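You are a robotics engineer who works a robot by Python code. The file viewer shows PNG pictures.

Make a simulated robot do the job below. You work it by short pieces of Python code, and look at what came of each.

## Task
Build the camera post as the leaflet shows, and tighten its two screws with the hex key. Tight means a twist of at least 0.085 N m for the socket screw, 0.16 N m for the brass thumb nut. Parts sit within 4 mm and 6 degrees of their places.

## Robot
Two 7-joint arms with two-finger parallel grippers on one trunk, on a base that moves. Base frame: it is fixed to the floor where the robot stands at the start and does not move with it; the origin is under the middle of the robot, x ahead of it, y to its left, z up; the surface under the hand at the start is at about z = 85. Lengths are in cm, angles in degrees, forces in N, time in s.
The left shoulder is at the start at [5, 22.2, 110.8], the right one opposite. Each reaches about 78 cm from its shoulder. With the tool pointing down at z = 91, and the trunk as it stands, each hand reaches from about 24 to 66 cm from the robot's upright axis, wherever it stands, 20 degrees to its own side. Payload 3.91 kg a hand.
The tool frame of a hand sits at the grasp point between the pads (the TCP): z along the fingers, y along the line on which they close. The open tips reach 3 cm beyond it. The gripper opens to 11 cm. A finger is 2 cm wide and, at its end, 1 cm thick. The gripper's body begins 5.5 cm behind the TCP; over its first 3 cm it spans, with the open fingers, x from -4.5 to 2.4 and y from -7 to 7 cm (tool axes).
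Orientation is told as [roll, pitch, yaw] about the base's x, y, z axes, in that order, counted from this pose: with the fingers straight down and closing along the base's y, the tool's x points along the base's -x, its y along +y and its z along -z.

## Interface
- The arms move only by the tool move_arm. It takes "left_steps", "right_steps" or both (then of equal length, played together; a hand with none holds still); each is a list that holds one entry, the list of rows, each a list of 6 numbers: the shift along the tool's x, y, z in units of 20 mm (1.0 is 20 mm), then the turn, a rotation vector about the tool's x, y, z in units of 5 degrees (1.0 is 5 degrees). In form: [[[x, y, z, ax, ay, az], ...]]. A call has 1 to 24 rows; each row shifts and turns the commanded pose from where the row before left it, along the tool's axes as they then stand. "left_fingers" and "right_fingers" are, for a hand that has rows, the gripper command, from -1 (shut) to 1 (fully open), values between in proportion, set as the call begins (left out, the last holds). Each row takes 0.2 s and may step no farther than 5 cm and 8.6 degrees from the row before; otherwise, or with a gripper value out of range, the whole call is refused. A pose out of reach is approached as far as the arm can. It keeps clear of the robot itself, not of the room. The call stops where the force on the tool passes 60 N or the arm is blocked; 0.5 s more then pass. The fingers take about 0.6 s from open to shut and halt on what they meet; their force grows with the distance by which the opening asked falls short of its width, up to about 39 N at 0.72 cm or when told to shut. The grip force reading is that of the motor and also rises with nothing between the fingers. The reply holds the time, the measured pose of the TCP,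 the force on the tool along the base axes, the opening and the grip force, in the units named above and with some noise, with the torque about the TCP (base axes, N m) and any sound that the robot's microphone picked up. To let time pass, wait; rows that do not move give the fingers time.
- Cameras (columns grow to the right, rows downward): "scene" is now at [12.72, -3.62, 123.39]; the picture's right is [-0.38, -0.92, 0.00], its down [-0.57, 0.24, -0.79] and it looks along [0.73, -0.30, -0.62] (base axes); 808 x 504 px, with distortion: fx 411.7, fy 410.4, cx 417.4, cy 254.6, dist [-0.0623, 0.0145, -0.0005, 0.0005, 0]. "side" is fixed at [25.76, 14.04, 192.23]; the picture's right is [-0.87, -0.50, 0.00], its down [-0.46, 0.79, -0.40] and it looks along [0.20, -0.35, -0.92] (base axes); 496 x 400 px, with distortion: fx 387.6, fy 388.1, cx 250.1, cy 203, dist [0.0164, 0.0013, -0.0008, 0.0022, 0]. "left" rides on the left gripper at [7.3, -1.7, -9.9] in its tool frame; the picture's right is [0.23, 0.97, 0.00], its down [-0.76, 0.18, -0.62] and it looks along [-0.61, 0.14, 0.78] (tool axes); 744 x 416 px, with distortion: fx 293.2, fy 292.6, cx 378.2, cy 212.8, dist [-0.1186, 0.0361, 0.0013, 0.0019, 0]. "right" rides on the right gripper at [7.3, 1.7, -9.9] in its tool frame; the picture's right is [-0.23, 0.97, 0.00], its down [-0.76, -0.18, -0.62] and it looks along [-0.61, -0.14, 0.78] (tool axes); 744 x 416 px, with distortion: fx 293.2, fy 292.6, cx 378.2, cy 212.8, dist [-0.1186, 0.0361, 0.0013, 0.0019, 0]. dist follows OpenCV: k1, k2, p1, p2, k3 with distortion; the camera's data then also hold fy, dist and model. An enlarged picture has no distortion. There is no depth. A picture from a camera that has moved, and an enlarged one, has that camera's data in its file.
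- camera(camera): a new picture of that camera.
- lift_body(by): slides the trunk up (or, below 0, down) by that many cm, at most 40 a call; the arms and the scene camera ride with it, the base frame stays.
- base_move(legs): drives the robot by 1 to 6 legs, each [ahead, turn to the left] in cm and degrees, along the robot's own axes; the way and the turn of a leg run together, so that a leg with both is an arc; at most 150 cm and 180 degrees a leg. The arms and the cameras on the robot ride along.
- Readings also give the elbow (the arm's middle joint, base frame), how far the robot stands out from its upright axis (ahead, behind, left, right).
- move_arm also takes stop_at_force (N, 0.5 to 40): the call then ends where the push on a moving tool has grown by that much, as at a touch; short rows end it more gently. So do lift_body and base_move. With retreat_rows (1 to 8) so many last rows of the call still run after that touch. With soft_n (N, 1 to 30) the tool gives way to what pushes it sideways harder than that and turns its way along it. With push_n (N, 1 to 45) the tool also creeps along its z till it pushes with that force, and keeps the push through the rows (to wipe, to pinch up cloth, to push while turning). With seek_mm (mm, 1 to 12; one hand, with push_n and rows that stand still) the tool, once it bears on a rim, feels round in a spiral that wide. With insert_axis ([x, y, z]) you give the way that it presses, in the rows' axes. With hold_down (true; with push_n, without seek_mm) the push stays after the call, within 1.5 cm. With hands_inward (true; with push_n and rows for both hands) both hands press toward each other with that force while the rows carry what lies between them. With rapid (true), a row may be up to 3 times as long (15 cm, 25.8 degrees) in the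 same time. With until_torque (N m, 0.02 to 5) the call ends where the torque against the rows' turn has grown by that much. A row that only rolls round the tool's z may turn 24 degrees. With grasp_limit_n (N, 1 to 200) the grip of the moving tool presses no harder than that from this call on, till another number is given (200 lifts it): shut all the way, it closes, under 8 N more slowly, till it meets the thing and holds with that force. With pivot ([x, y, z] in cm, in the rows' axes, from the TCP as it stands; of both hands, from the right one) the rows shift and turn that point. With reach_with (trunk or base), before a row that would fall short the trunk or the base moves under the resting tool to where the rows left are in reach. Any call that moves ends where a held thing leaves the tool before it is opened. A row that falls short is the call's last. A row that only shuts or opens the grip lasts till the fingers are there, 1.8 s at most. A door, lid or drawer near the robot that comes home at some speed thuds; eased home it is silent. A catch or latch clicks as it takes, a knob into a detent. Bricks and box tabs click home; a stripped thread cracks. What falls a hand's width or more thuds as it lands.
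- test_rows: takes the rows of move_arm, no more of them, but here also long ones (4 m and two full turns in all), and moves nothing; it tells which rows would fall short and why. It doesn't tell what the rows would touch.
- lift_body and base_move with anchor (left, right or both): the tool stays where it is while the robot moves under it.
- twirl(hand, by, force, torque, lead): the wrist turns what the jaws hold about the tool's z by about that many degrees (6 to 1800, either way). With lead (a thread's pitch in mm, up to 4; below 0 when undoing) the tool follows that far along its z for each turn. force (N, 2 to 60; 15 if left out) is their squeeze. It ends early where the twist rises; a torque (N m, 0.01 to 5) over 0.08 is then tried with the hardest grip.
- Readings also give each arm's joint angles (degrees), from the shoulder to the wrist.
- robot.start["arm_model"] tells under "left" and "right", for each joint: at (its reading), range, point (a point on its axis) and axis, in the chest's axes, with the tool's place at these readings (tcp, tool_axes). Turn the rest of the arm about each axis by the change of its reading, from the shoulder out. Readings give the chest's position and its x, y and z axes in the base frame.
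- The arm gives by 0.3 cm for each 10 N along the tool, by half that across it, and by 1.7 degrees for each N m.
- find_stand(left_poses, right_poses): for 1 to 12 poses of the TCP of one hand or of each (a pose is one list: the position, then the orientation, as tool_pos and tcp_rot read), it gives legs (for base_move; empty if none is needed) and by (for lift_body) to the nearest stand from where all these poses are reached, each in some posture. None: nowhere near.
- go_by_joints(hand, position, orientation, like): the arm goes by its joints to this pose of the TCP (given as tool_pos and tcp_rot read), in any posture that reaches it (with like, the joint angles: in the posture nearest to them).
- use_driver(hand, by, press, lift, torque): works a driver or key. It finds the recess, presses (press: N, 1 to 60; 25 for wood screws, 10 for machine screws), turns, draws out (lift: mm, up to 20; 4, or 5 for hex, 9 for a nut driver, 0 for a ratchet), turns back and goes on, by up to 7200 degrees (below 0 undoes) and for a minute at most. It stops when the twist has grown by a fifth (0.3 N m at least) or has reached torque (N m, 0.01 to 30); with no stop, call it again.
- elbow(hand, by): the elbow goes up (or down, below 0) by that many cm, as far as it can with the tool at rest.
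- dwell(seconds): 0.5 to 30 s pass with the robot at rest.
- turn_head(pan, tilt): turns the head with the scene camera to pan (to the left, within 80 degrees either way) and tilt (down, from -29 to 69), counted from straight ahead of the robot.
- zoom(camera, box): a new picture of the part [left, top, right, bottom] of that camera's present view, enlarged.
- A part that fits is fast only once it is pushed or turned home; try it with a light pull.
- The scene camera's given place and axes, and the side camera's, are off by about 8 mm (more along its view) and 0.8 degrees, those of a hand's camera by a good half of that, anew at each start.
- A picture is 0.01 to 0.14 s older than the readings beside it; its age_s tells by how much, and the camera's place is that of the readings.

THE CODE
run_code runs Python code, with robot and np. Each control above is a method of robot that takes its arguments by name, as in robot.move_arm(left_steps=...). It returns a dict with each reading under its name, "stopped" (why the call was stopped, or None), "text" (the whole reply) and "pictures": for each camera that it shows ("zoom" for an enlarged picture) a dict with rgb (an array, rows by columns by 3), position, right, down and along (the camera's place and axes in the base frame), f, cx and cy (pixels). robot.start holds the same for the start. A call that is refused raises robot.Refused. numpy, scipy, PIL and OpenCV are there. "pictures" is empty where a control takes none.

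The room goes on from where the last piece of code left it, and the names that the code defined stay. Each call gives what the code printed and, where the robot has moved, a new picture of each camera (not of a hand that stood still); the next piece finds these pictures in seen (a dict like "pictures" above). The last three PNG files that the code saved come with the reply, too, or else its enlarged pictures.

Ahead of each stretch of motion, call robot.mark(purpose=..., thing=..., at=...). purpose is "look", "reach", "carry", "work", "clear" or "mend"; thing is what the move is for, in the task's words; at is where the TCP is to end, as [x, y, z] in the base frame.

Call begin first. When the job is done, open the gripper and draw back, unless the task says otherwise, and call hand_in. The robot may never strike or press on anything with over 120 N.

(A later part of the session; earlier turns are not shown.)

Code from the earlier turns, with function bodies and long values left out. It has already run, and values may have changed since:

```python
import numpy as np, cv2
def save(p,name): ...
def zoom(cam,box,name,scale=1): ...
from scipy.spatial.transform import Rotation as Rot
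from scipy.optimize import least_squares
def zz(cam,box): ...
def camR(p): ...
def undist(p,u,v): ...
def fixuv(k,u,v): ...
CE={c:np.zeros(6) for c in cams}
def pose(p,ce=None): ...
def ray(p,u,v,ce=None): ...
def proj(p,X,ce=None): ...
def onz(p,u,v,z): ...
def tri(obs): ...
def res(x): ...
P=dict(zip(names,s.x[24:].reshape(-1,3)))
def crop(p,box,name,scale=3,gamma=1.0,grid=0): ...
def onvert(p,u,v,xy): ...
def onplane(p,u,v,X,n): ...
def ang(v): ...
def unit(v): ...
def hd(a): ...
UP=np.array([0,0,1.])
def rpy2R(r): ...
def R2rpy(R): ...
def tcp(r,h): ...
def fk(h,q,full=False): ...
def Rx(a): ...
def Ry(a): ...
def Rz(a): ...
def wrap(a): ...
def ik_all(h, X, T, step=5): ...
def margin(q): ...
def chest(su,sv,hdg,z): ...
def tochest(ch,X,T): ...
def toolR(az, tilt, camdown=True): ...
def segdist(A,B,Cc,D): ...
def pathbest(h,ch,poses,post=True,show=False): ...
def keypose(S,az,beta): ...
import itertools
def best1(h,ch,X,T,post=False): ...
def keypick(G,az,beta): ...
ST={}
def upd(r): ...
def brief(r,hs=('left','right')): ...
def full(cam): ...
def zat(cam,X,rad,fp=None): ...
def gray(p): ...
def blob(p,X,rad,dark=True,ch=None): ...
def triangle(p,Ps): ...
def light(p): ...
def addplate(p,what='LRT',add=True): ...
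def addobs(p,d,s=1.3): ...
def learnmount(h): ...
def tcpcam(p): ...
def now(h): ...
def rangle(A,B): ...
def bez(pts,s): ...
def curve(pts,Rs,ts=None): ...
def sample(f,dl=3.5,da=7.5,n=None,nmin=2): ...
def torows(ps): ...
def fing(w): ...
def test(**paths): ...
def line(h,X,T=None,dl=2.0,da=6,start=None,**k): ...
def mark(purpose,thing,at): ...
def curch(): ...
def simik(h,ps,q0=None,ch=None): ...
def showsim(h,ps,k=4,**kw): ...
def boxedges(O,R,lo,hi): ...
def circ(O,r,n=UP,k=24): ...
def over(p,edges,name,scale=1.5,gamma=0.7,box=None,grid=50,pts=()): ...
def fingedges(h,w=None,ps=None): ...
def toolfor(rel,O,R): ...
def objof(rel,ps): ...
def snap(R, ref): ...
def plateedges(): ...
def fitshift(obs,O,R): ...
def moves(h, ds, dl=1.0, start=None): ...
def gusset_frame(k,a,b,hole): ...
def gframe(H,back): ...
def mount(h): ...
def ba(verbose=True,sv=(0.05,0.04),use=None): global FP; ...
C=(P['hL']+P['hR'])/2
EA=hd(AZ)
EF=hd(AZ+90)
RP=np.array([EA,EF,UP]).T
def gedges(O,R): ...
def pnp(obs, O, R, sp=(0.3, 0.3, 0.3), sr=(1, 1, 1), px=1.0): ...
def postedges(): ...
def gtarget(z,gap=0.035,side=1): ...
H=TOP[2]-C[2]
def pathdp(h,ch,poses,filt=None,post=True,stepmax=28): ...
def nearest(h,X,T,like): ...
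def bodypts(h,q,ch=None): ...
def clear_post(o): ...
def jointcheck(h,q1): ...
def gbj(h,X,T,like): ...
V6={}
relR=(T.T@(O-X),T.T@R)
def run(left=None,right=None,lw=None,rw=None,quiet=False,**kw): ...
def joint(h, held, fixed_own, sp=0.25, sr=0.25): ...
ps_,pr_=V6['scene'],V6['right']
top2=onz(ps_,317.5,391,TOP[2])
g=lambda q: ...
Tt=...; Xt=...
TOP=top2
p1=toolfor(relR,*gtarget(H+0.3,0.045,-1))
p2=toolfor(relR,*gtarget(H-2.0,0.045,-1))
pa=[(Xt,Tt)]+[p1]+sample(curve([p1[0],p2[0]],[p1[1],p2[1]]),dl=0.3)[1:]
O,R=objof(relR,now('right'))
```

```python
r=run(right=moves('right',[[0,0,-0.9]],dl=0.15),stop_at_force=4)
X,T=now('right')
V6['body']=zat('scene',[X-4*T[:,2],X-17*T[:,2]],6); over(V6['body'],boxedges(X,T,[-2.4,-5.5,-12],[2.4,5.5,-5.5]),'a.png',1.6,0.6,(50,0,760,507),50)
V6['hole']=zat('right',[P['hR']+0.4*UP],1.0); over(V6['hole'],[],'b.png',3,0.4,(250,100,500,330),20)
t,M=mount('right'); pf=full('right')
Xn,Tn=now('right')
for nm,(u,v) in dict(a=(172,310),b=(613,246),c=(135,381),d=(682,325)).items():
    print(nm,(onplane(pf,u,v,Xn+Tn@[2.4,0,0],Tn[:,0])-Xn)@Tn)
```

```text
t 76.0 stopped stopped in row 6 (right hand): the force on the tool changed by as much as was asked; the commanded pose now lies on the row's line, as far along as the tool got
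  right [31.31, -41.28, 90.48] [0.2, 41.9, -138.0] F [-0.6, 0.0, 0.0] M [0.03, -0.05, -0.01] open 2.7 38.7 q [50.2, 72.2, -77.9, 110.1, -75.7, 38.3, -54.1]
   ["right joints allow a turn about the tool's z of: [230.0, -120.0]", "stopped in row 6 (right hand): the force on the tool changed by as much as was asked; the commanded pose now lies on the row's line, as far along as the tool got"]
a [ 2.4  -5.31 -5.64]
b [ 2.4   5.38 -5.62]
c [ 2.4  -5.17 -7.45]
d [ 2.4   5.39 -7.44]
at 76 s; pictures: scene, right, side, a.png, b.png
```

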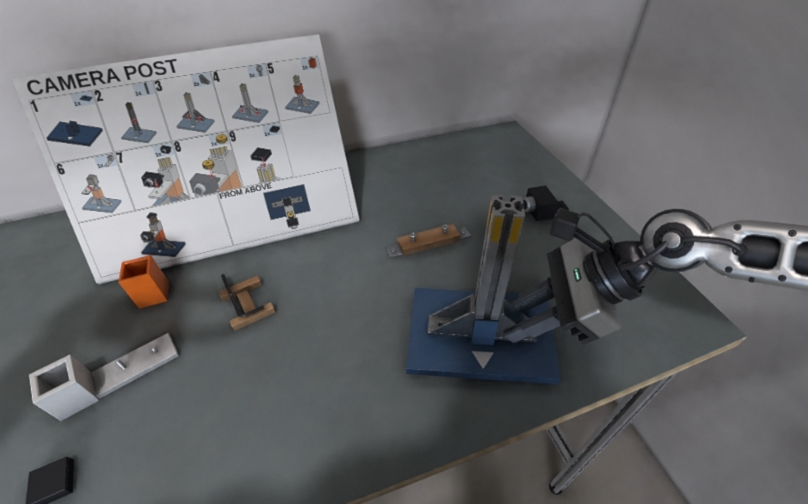

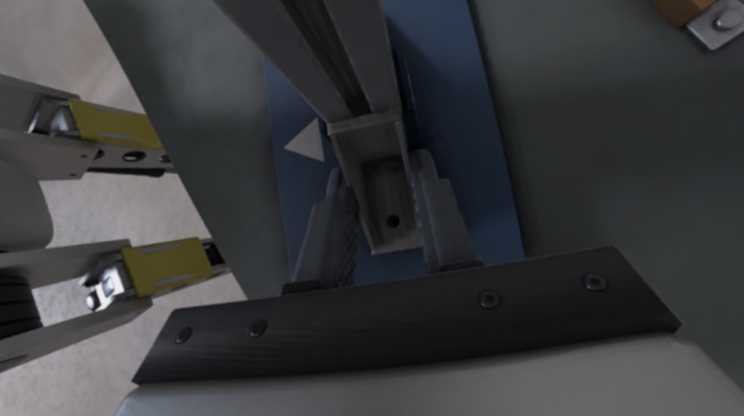

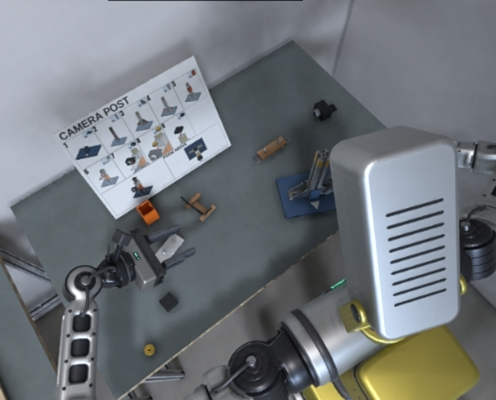

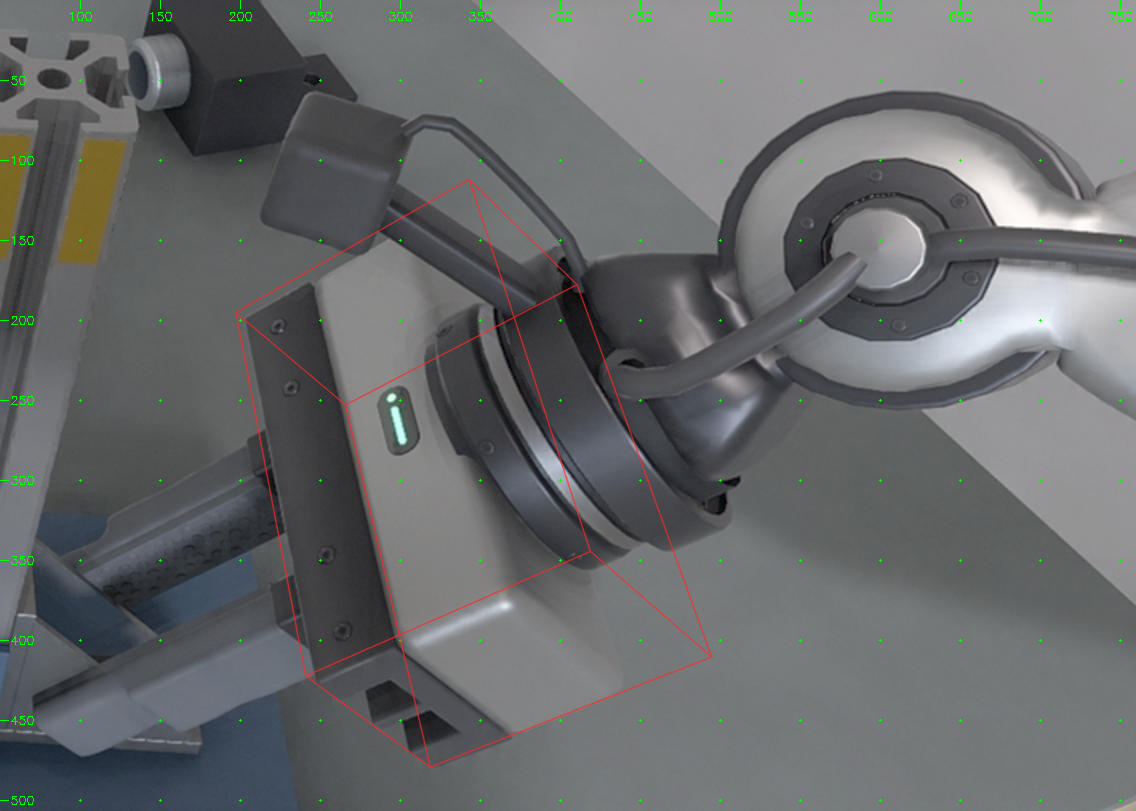

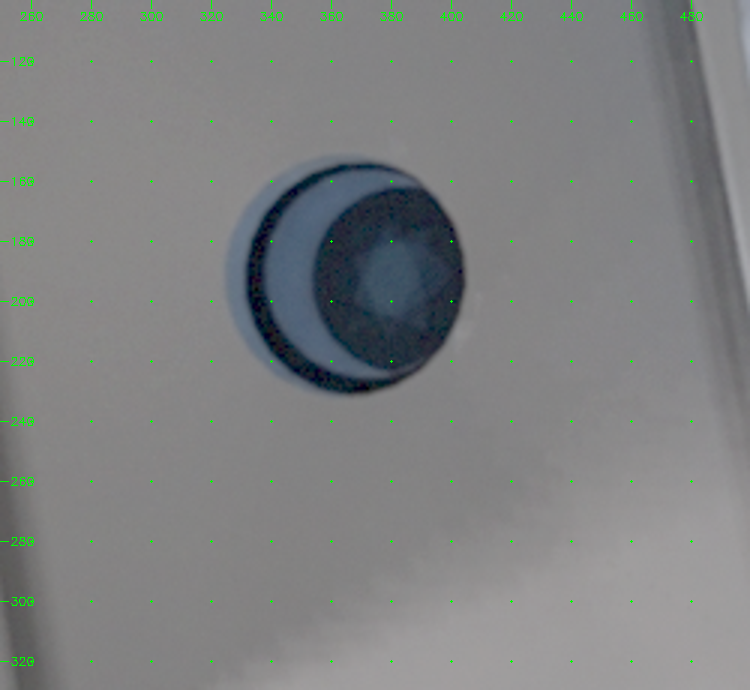

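```python
s=ba(False)
C=(P['hL']+P['hR'])/2; AZ=ang(P['hL']-P['hR']); EA=hd(AZ); EF=hd(AZ+90); RP=np.array([EA,EF,UP]).T; ZT=C[2]-1.5
print(C,P['sL'],P['sR'],CE)
Ts=toolR(AZ-90,0)
X,T=now('right'); X1=X-4.5*T[:,2]; preS=P['sR']+(3-0.48+4.5)*UP
pa=sample(curve([X,X1],[T,T]),dl=2.5)[:-1]+sample(curve([X1,X1-6*T[:,2]-8*EF+2*UP,preS+7*UP-6*EA,preS],[T,Ts],[0.1,0.95]),dl=3.5,da=8)
print(len(pa),test(right=pa+[(preS-4.5*UP,Ts)]))
for (q,e,E),ps in list(zip(simik('right',pa),pa))[::2]: print(np.round(q).astype(int),round(e,1),'post %.1f'%clear_post(bodypts('right',q)),np.round((ps[0]-C)@RP,1))
```

```text
[ 35.13 -37.84  86.45] [ 54.05 -43.07  87.53] [ 51.82 -48.23  87.52] {'scene': array([-0.36,  0.41,  0.34, -0.24,  0.04, -0.28]), 'side': array([ 0.13,  0.28,  0.3 , -0.  , -0.38,  0.4 ]), 'left': array([ 0.  , -0.27,  1.07,  0.12, -0.16, -0.16]), 'right': array([-0.25, -0.28,  0.03, -0.18,  0.09, -0.14])}
19 every row is in reach
[ 50  72 -78 110 -76  38 -53] 0.0 post -1.4 [-5.   0.   3.9]
[ 51  77 -76 113 -72  41 -56] 0.0 post 0.6 [-7.   0.   6.2]
[ 53  79 -74 111 -68  45 -59] 0.0 post 2.2 [-8.5 -1.1  8.2]
[ 59  76 -73 108 -74  51 -41] 0.0 post 4.0 [-8.7 -5.1 10.6]
[ 66  69 -74 104 -84  57 -18] 0.0 post 5.3 [-7.6 -8.5 12. ]
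[ 71  60 -76  97 -92  65   2] 0.0 post 5.1 [ -5.5 -11.8  12.7]
[ 76  50 -78  87 -96  73  19] 0.0 post 5.9 [ -2.8 -14.7  12.7]
[ 79  38 -80  74 -99  79  32] 0.0 post 7.5 [  0.2 -17.   11.9]
[ 80  25 -82  57 -99  84  41] 0.0 post 6.3 [  3.1 -18.4  10.3]
[  79   16  -83   42 -100   85   44] 0.0 post 3.4 [  5.5 -18.9   8.1]
at 76 s; pictures: scene, side
```

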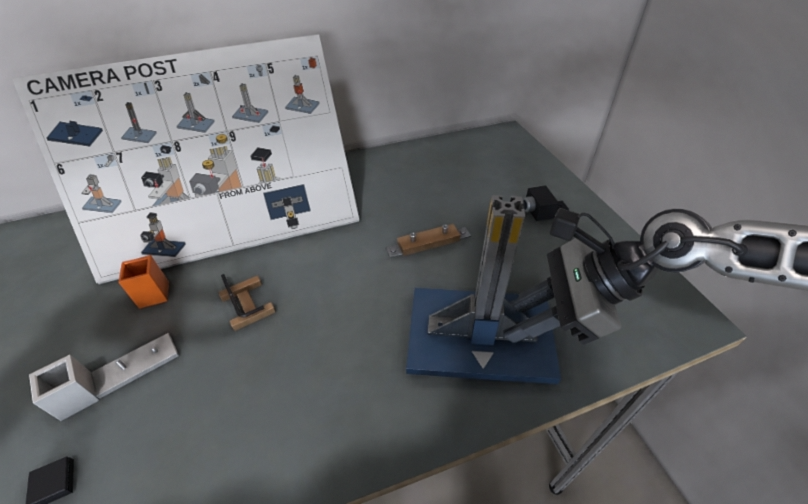

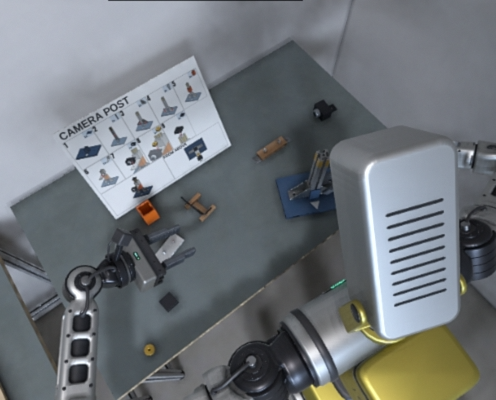

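```python
def fore_clear(E,W):
    t=np.linspace(0,1,30)[:,None]; p=E+t*(W-E); d=(p-C)@RP; q=np.maximum(np.abs(d-[0,0,H/2])-[1.5,1.5,H/2],0); return np.linalg.norm(q,axis=1).min()
def swivels(h,X,T,filt=lambda q:q[5]>0 and q[1]<90,ch=None):
    ch=ch or curch()
    for q,E,W in ik_all(h,*tochest(ch,X,T),step=15):
        if filt(q): Eb=ch[0]+ch[1]@E;Wb=ch[0]+ch[1]@W; print('  ',np.round(q).astype(int),'elbow z %.0f'%Eb[2],'axis to post %.1f'%fore_clear(Eb,Wb))
print(ST['chest position'],ST['trunk travel left (down, up)'])
for n in('sR','sL'): print(n); swivels('right',P[n]+2.5*UP,Ts)
Troll=lambda sg,g:Rot.from_rotvec(np.radians(g)*sg*EF).as_matrix()@Ts
print('hole L'); swivels('right',P['hL']+4.3*UP+0.8*EA,Troll(1,11)); print(Troll(1,11)[:,2]@RP)
```

```text
[8.89, -2.51, 121.72] [-45.9, 2.3]
sR
   [ 60 -10  16  36 161  94  17] elbow z 109 axis to post 1.1
   [ 62 -14  30  36 147  92  12] elbow z 110 axis to post 1.6
   [ 65 -18  45  36 133  89   9] elbow z 111 axis to post 2.4
   [ 69 -21  61  36 119  86   6] elbow z 112 axis to post 3.5
   [ 73 -22  77  36 104  81   4] elbow z 114 axis to post 4.6
   [ 78 -23  93  36  90  77   4] elbow z 116 axis to post 5.6
   [ 83 -22 109  36  76  72   4] elbow z 118 axis to post 6.7
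   [ 87 -20 125  36  61  68   6] elbow z 119 axis to post 7.5
   [ 91 -17 140  36  46  64   9] elbow z 120 axis to post 8.3
   [  89    8 -133   36  -54   66   37] elbow z 120 axis to post 9.0
   [  85   11 -118   36  -69   70   40] elbow z 118 axis to post 8.4
   [  81   12 -102   36  -84   74   41] elbow z 117 axis to post 7.7
   [ 76  13 -87  36 -98  79  41] elbow z 115 axis to post 6.9
   [  72   12  -72   36 -112   84   40] elbow z 113 axis to post 6.0
   [  67   10  -57   36 -126   88   38] elbow z 111 axis to post 4.9
   [  64    7  -42   36 -140   91   34] elbow z 110 axis to post 3.8
   [  61    3  -27   36 -155   94   30] elbow z 109 axis to post 2.6
sL
   [ 60 -16  17  36 157  94  21] elbow z 109 axis to post 2.0
   [ 62 -20  32  36 143  91  17] elbow z 110 axis to post 3.2
   [ 91 -21 145  36  41  63  16] elbow z 121 axis to post 9.0
   [  91    0 -143   36  -43   63   41] elbow z 121 axis to post 8.5
   [  88    3 -128   36  -58   67   44] elbow z 119 axis to post 7.9
   [  84    5 -114   36  -73   71   46] elbow z 118 axis to post 7.1
   [ 80   7 -99  36 -88  76  47] elbow z 116 axis to post 6.1
   [  75    7  -84   36 -102   80   46] elbow z 114 axis to post 4.9
   [  71    6  -69   36 -116   85   45] elbow z 113 axis to post 3.7
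   [  67    4  -55   36 -130   89   42] elbow z 111 axis to post 2.6
   [  63    1  -40   36 -145   92   39] elbow z 110 axis to post 1.8
   [  61   -3  -26   36 -159   94   35] elbow z 109 axis to post 1.2
hole L
   [ 109    8 -141   93  -68   54   84] elbow z 130 axis to post 7.2
   [ 101   16 -129   93  -80   65   88] elbow z 126 axis to post 6.3
   [  91   22 -116   93  -90   76   89] elbow z 122 axis to post 5.1
   [  80   25 -101   93 -100   87   88] elbow z 117 axis to post 3.8
   [  68   26  -85   93 -111   98   85] elbow z 112 axis to post 2.4
   [  57   23  -70   93 -122  108   80] elbow z 107 axis to post 1.1
[-0.19 -0.   -0.98]
at 76 s; pictures: none, as the robot has not moved
```

```python
ch=curch()
def armframe(h):
    x,t,pts,axs=fk(h,ST[h+'_joint angles'],True); ch=curch(); W=ch[0]+ch[1]@pts[5]; z=ch[1]@axs[4]; y=ch[1]@axs[5]
    if z@(W-(ch[0]+ch[1]@pts[3]))>0: z=-z
    return W,np.array([np.cross(y,z),y,z]).T
W,F=armframe('right'); E=boxedges(W,F,[-3,-3,0],[3,3,22])+circ(W+3*F[:,1],3.5,F[:,1])+circ(W-3*F[:,1],3.5,F[:,1])
p=zz('scene',[620,170,808,320]); over(p,E,'a.png',1.3,0.7,grid=0)
p=zat('side',[W,W+22*F[:,2]],6); over(p,E,'b.png',2,0.7,grid=0)
W,F=armframe('left'); E=boxedges(W,F,[-3,-3,0],[3,3,22])+circ(W+3*F[:,1],3.5,F[:,1])+circ(W-3*F[:,1],3.5,F[:,1])
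p=zat('side',[W,W+22*F[:,2]],6); over(p,E,'c.png',2,0.7,grid=0)
```

```text
at 76 s; pictures: a.png, b.png, c.png
```

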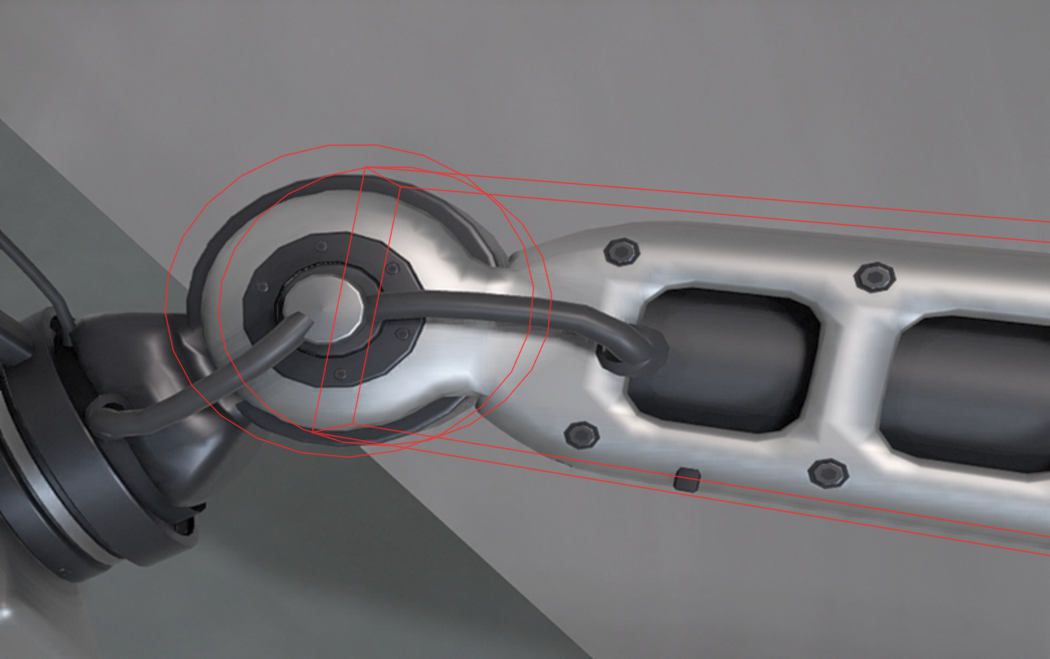

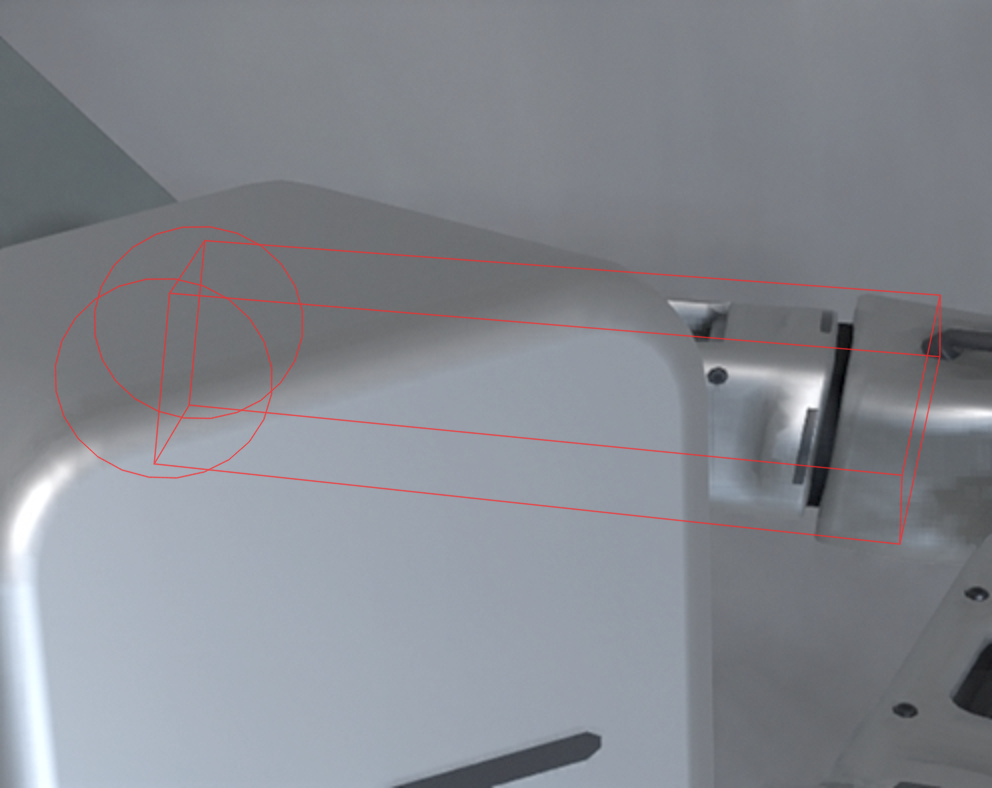

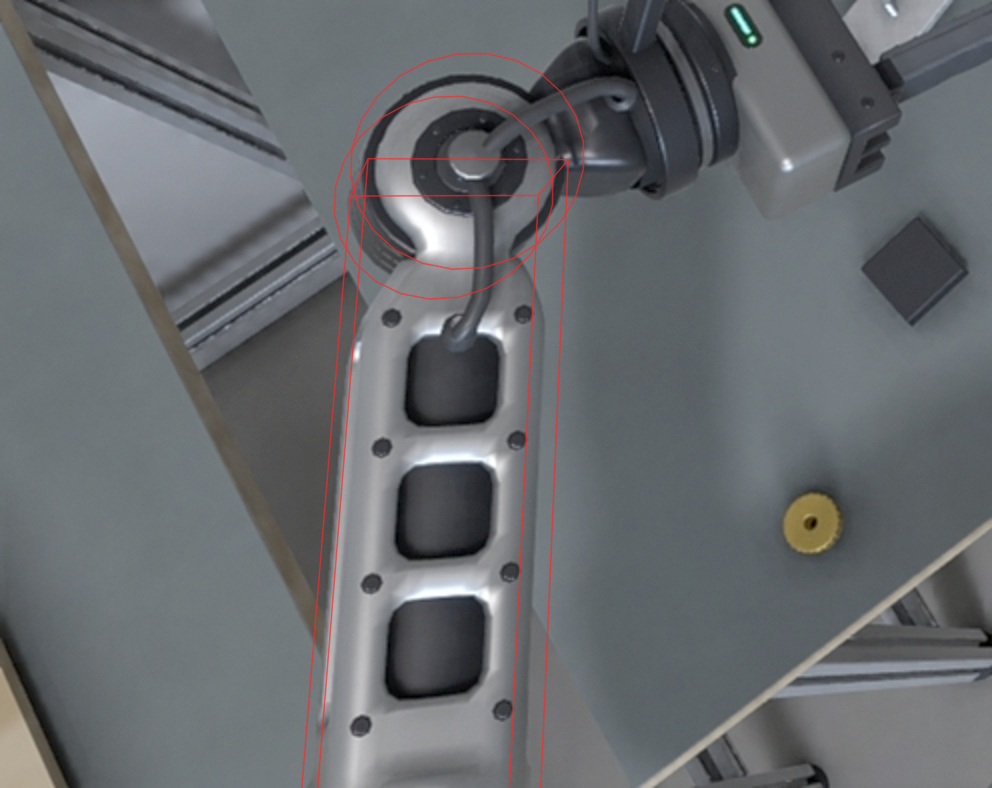

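```python
def armclear(h):
    x,t,pts,axs=fk(h,ST[h+'_joint angles'],True); ch=curch(); E=ch[0]+ch[1]@pts[3]; W=ch[0]+ch[1]@pts[5]; print('  elbow',E,'forearm axis to post %.1f'%fore_clear(E,W))
mark('clear','gusset',X1)
r=run(right=[[0]*6]*2+torows(pa[:3]),rw=4.4,quiet=True)
mark('reach','socket screw',preS-4.5*UP)
r=run(right=pa[2:]); armclear('right')
V7={}
V7['s']=zat('right',[P['sR']],1.5); over(V7['s'],circ(P['sR'],.5),'a.png',2.5,0.7,(200,50,550,370),20)
V7['sL']=zat('right',[P['sL']],1.5); over(V7['sL'],circ(P['sL'],.5),'b.png',2.5,0.7,(200,50,550,370),20)
V7['sc']=zat('scene',[P['sL'],P['sR']],1.5); over(V7['sc'],circ(P['sL'],.5)+circ(P['sR'],.5)+fingedges('right'),'c.png',1.5,0.7)
```

```text
t 81.1 stopped None
  right [51.63, -48.08, 94.56] [0.1, 0.0, 132.2] F [0.1, -0.3, 0.0] M [0.03, -0.03, -0.03] open 4.39 0.0 q [79.1, 15.8, -83.1, 42.6, -100.0, 85.1, 43.7]
   ["right joints allow a turn about the tool's z of: [130.0, -210.0]"]
   actual-cmd [0.03 0.27 0.06] [0.21 0.11 0.24]
  elbow [ 23.31 -44.16 116.46] forearm axis to post 9.6
at 81 s; pictures: scene, right, side, a.png, b.png, c.png
```

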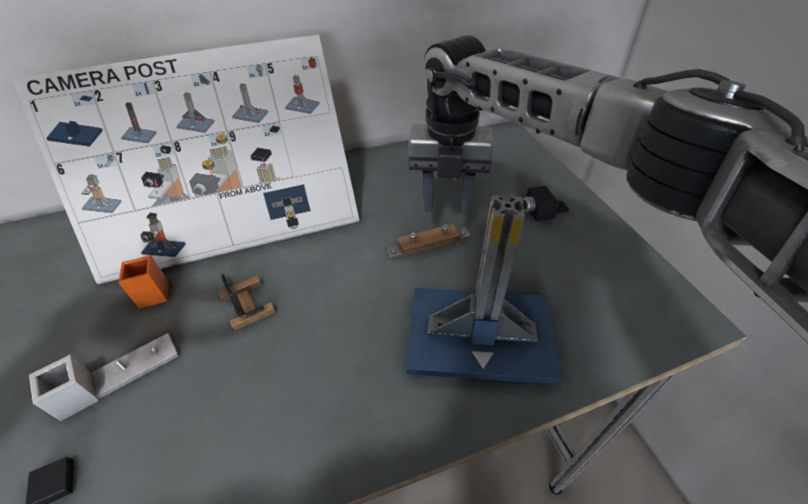

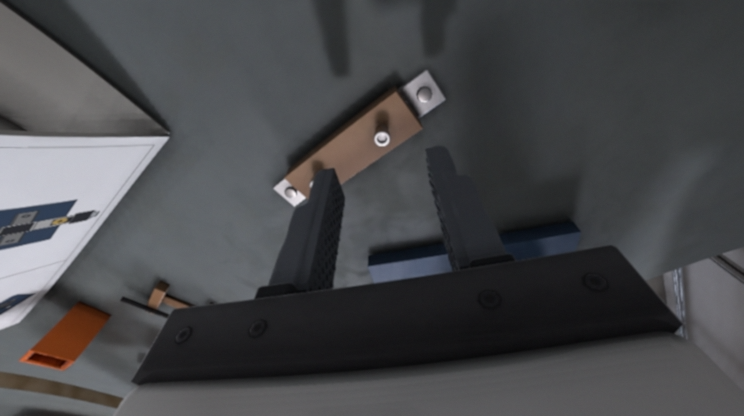

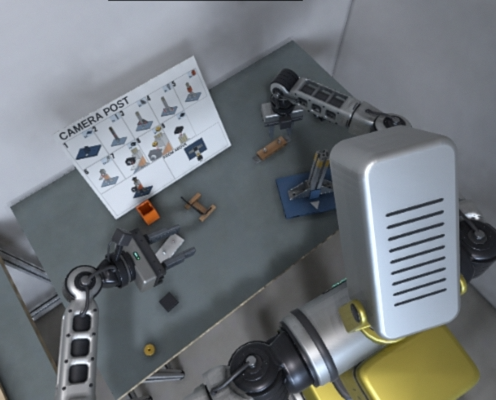

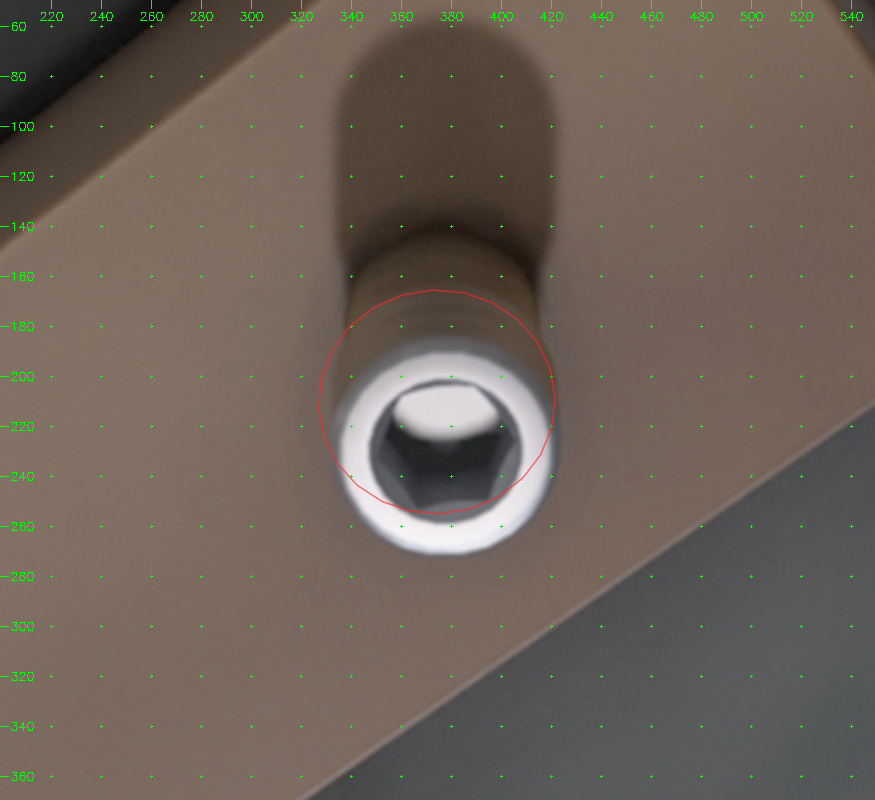

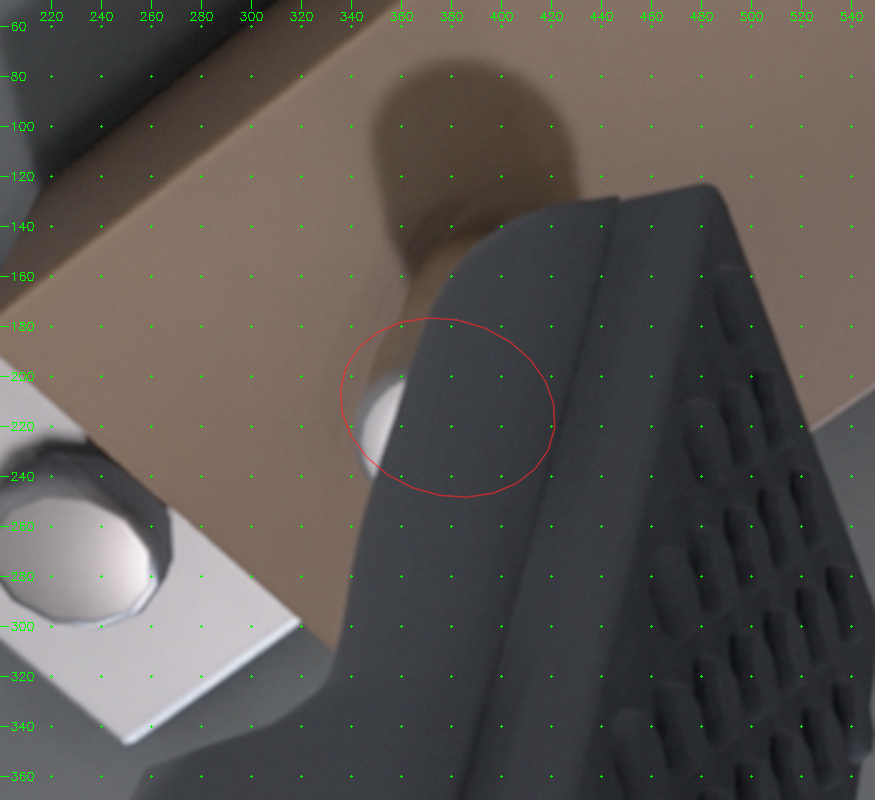

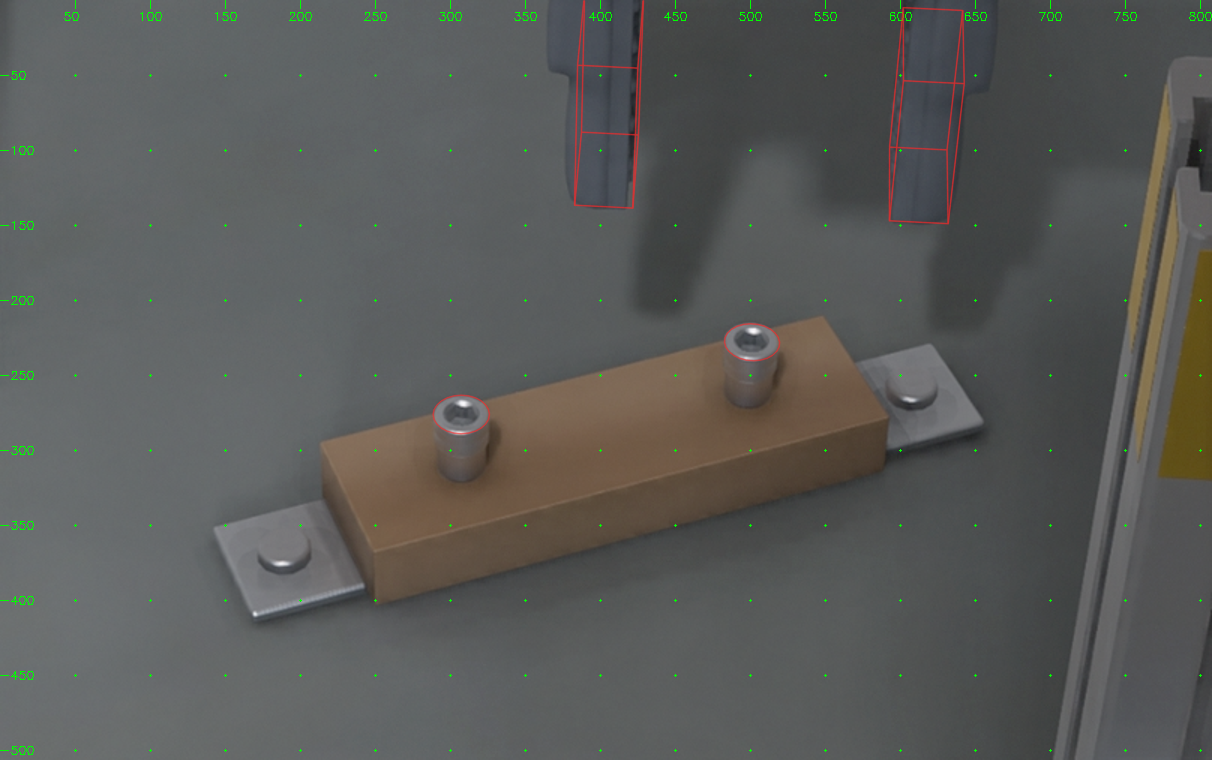

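```python
SR=tri([(V7['s'],377.5,230),(V7['sc'],500.5,228)]); print(SR,(SR-P['sR'])@RP)
addobs(V7['s'],dict(sR=(377.5,230)),1.5); addobs(V7['sc'],dict(sR=(500.5,228),sL=(307,276)),1.0)
G=SR+(3-0.55)*UP
r=run(right=line('right',G,Ts,dl=1.5),rw=2.4); armclear('right')
X,T=now('right'); print((SR-X)@T)
V7['s2']=zat('right',[SR],1.5); over(V7['s2'],circ(SR,.5)+fingedges('right'),'a.png',2,0.6,(150,0,600,417),20)
V7['sc2']=zat('scene',[SR],1.5); over(V7['sc2'],circ(SR,.5)+fingedges('right'),'b.png',2.5,0.6,(250,100,560,400),20)
```

```text
[ 51.72 -48.11  87.65] [0.01 0.16 0.13]
t 82.6 stopped None
  right [51.69, -48.28, 89.91] [0.3, 0.1, 132.0] F [0.6, -0.2, 0.9] M [0.02, -0.02, -0.01] open 2.4 0.0 q [75.1, 12.5, -84.0, 35.7, -101.0, 79.8, 40.7]
   ["right joints allow a turn about the tool's z of: [130.0, -210.0]"]
   actual-cmd [-0.01  0.14 -0.08] [0.04 0.22 0.24]
  elbow [ 24.07 -42.63 114.36] forearm axis to post 6.6
[-0.16 -0.03  2.31]
at 83 s; pictures: scene, right, side, a.png, b.png
```

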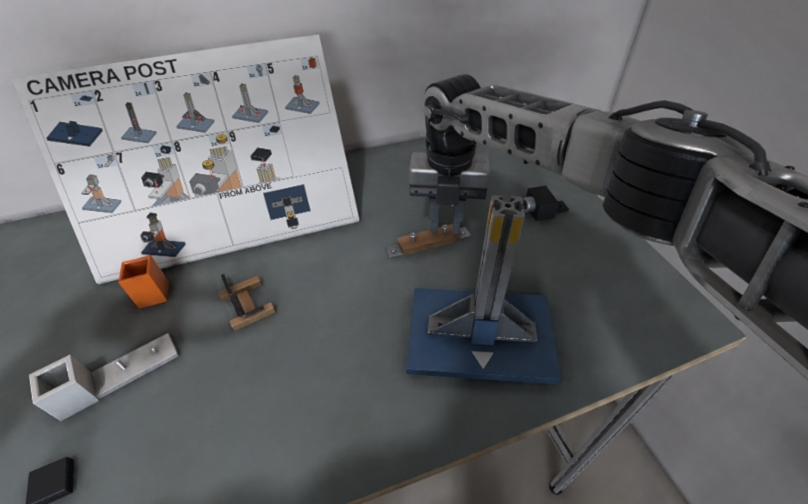

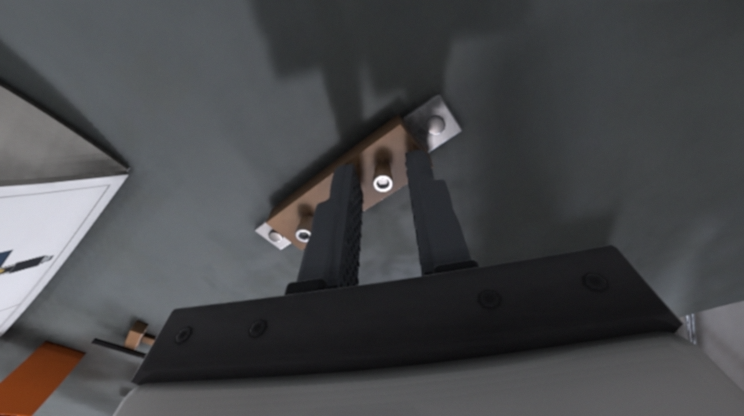

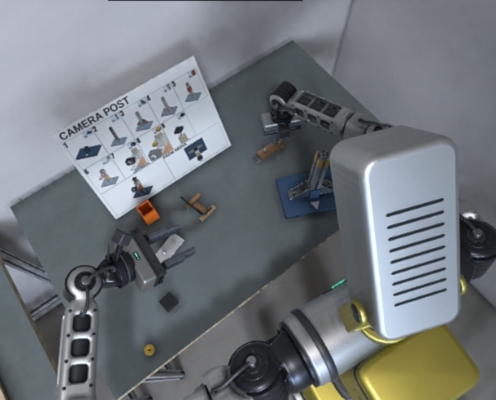

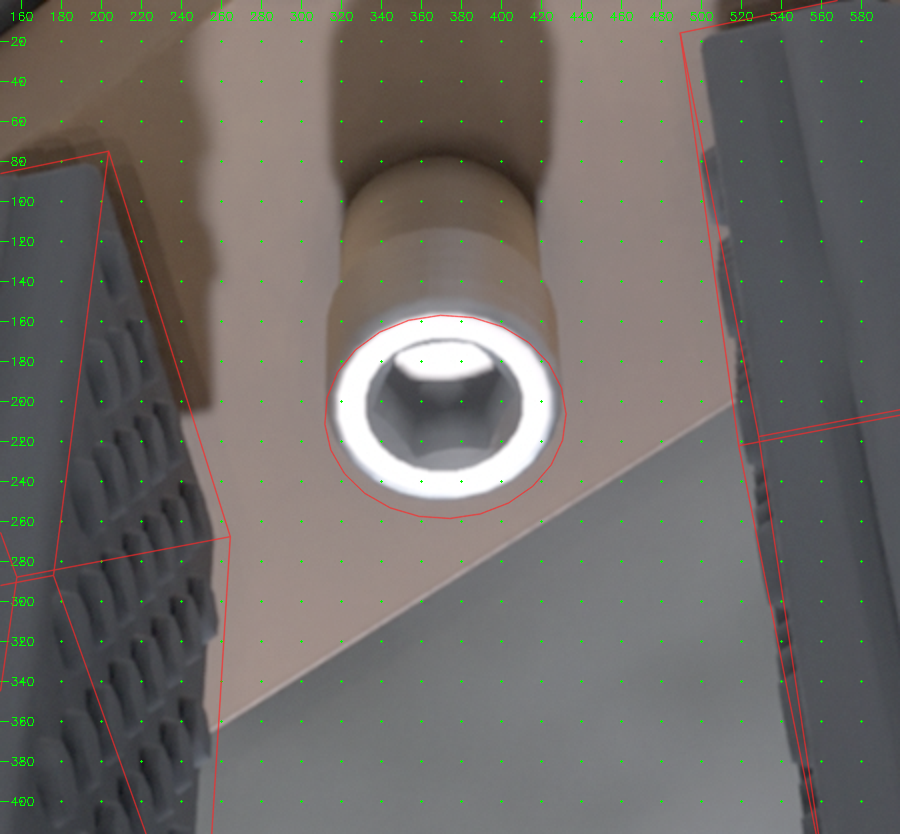

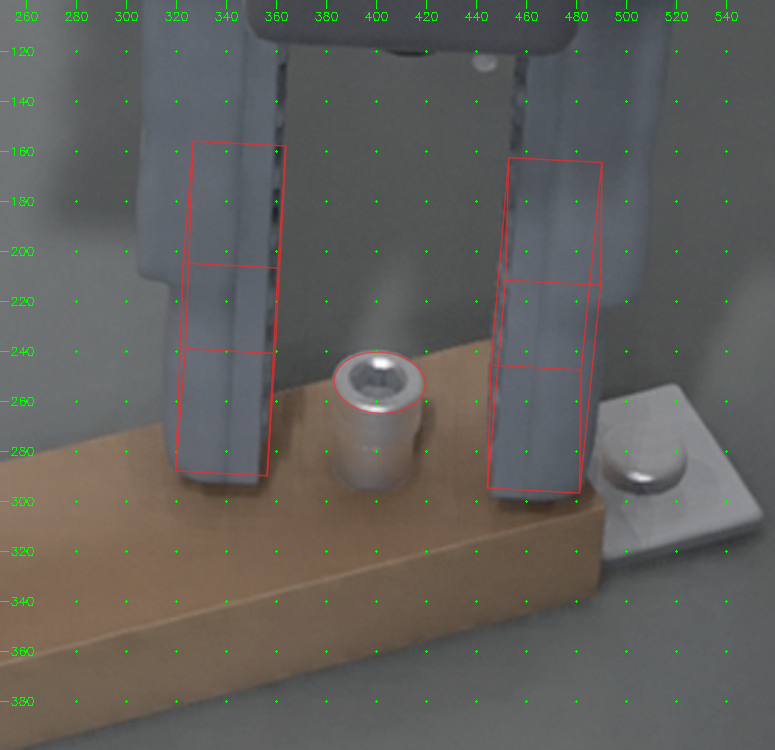

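```python
r=run(right=moves('right',[[0,0,0.18]])+[],rw=1.7,quiet=True)
r=run(right=[[0]*6]*4,rw=0,grasp_limit_n=25)
mark('carry','socket screw',P['hR']+4.3*UP)
r=run(right=moves('right',[[0,0,2.2]],dl=0.6),stop_at_force=6)
X,T=now('right')
V7['h']=zat('right',[X+3*T[:,2]],1.5); over(V7['h'],[],'a.png',2,0.6,(150,0,600,417),20)
V7['hs']=zat('scene',[X+3*T[:,2]],1.5); over(V7['hs'],fingedges('right'),'b.png',3,0.6,(280,130,520,380),20)
```

```text
t 84.9 stopped None
  right [51.72, -48.27, 90.1] [0.3, 0.1, 132.0] F [1.1, -0.1, -0.5] M [-0.02, -0.02, 0.01] open 0.9 25.6 q [75.4, 12.6, -83.9, 35.7, -100.9, 80.1, 40.7]
   ["right joints allow a turn about the tool's z of: [130.0, -210.0]"]
   actual-cmd [ 0.15  0.04 -0.03] [0.01 0.23 0.33]
t 86.3 stopped None
  right [51.74, -48.22, 92.54] [0.2, 0.2, 132.0] F [-0.2, 0.1, 0.1] M [0.0, 0.0, 0.01] open 0.9 25.7 q [77.4, 14.2, -83.6, 39.2, -100.5, 82.6, 42.3]
   ["right joints allow a turn about the tool's z of: [130.0, -210.0]"]
   actual-cmd [0.08 0.22 0.  ] [0.06 0.2  0.28]
at 86 s; pictures: scene, right, side, a.png, b.png
```

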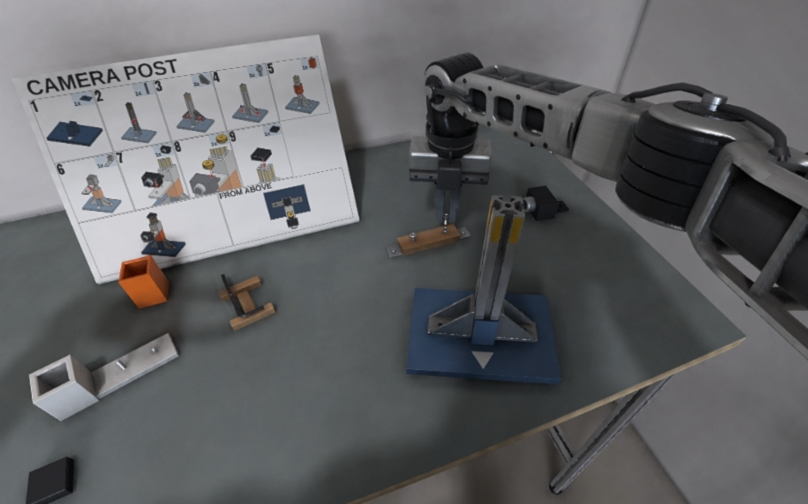

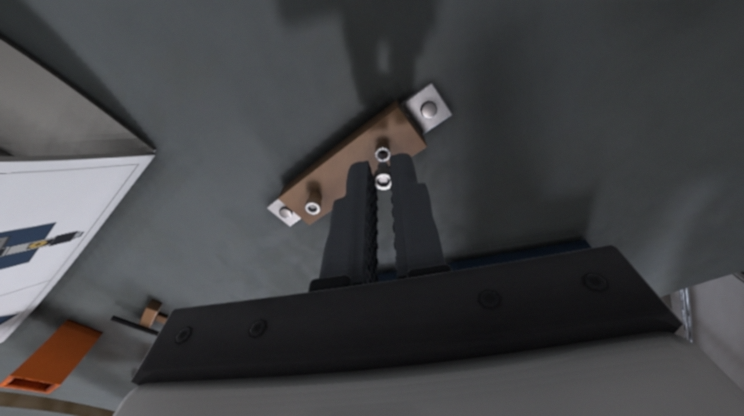

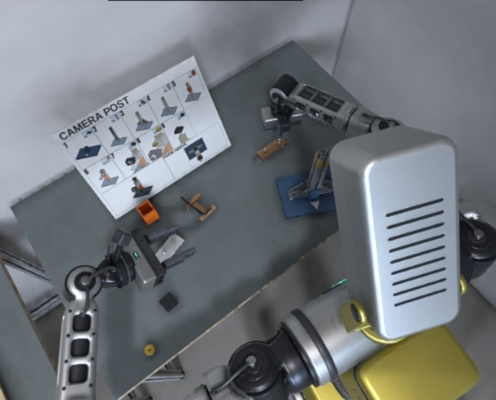

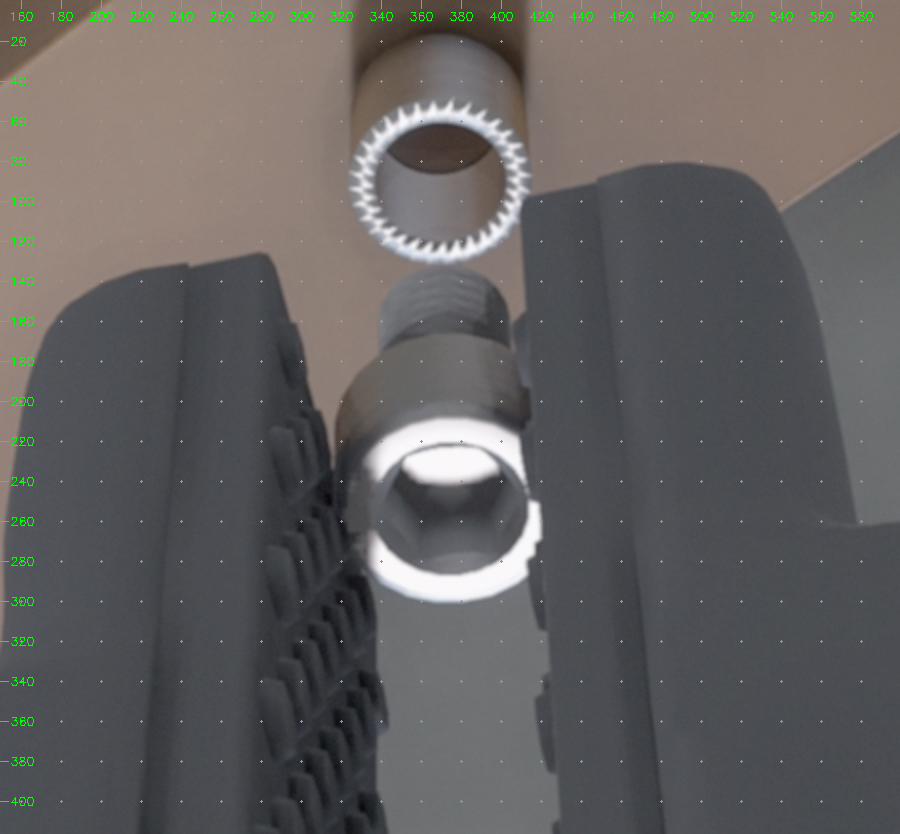

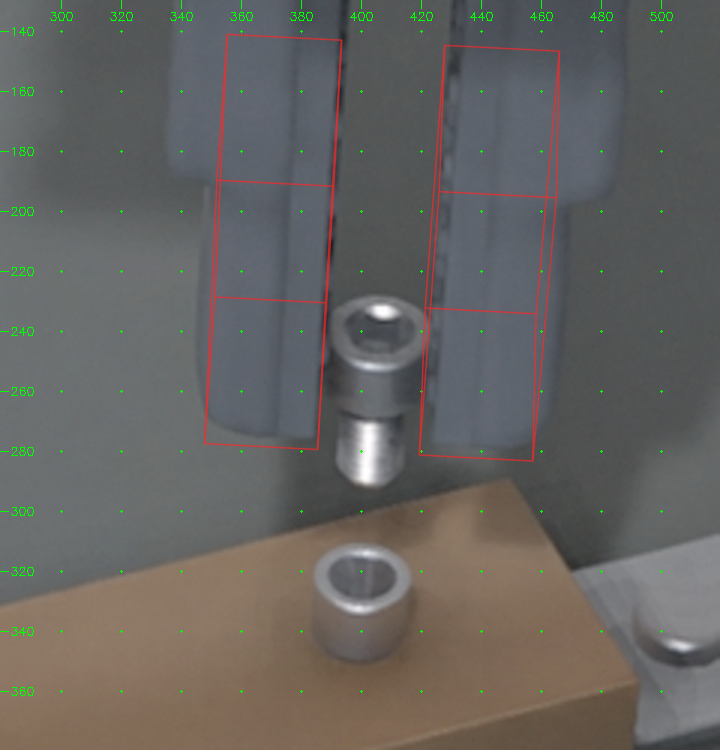

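```python
def inhand(p,uv,z):
    X,T=tcpcam(p); return (onplane(p,*uv,X+z*T[:,2],T[:,2])-X)@T
hd_=inhand(V7['h'],(375.5,253.5),2.46); print(hd_)
X,T=now('right'); print((tri([(V7['h'],375.5,253.5),(V7['hs'],406,239)])-X)@T)
tipq=hd_+[0,0,1.8]
def body_clear(X,T,w=1.0):
    pts=[np.array(q) for q in itertools.product(np.linspace(-2.4,2.4,5),np.linspace(-5.4,5.4,9),(-5.6,-8,-10.5))]+[np.array(q) for q in itertools.product((-4.5,),(-2.5,0,2.5),(-6,-8,-10.5))]
    pts+=[np.array([3.2*np.cos(t),3.2*np.sin(t),z]) for t in np.linspace(0,6.28,13) for z in(-12,-15,-19,-21)]+[np.array([7.3,1.7,-9.9])+q for q in itertools.product((-1.3,2.6),(-1.8,1.8),(-2.8,1.3))]
    d=(X+np.array(pts)@T.T-C)@RP; return np.linalg.norm(np.maximum(np.abs(d-[0,0,H/2])-[1.5,1.5,H/2],0),axis=1).min()
Tr=Troll(-1,11); hov=P['hR']+0.5*UP-2.6*Tr[:,2]-Tr@tipq
pa=sample(curve([X,X+5*UP-6*EA,hov-9*EA-7*EF+4*UP,hov-3*EA+1.5*UP,hov],[T,Tr],[0.1,0.8]),dl=3.0)
print(len(pa),test(right=pa+[(hov+3*Tr[:,2],Tr)]),body_clear(hov+3.2*Tr[:,2],Tr))
for (q,e,E),ps in zip(simik('right',pa),pa): print(np.round(q).astype(int),'body %.1f'%body_clear(*ps),'fore %.1f'%fore_clear(E,ps[0]-19*ps[1][:,2]),np.round((ps[0]+ps[1]@tipq-C)@RP,1))
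```

```text
[-0.09  0.01  2.46]
[-0.04  0.03  2.38]
13 every row is in reach 0.45533802531504364
[  77   15  -84   40 -101   83   43] body 12.9 fore 8.2 [  5.5 -18.7   1.7]
[  78   17  -83   44 -100   83   44] body 12.7 fore 9.1 [  4.6 -18.6   2.4]
[  78   24  -83   54 -100   85   47] body 12.0 fore 11.0 [  2.3 -17.9   3.6]
[ 78  31 -82  63 -99  85  49] body 10.8 fore 12.5 [  0.1 -16.8   4.5]
[ 77  37 -82  71 -99  85  51] body 9.4 fore 13.5 [ -2.1 -15.3   5.1]
[ 76  43 -81  79 -98  85  53] body 7.7 fore 14.0 [ -4.1 -13.6   5.5]
[ 75  49 -80  87 -97  84  54] body 6.4 fore 14.1 [ -5.9 -11.7   5.7]
[ 74  55 -80  94 -96  83  55] body 5.8 fore 13.9 [-7.5 -9.6  5.8]
[ 72  60 -79 101 -96  81  57] body 4.5 fore 13.7 [-8.7 -7.2  5.6]
[ 70  65 -79 107 -96  78  59] body 3.9 fore 13.6 [-9.2 -4.7  5.3]
[ 68  68 -80 113 -97  75  62] body 3.7 fore 13.0 [-8.7 -2.1  4.6]
[ 67  66 -81 117 -99  73  67] body 2.1 fore 11.2 [-7.  -0.3  3.6]
[  66   65  -81  117 -101   73   69] body 1.1 fore 10.1 [-6.  -0.   3.1]
at 86 s; pictures: scene, side
```

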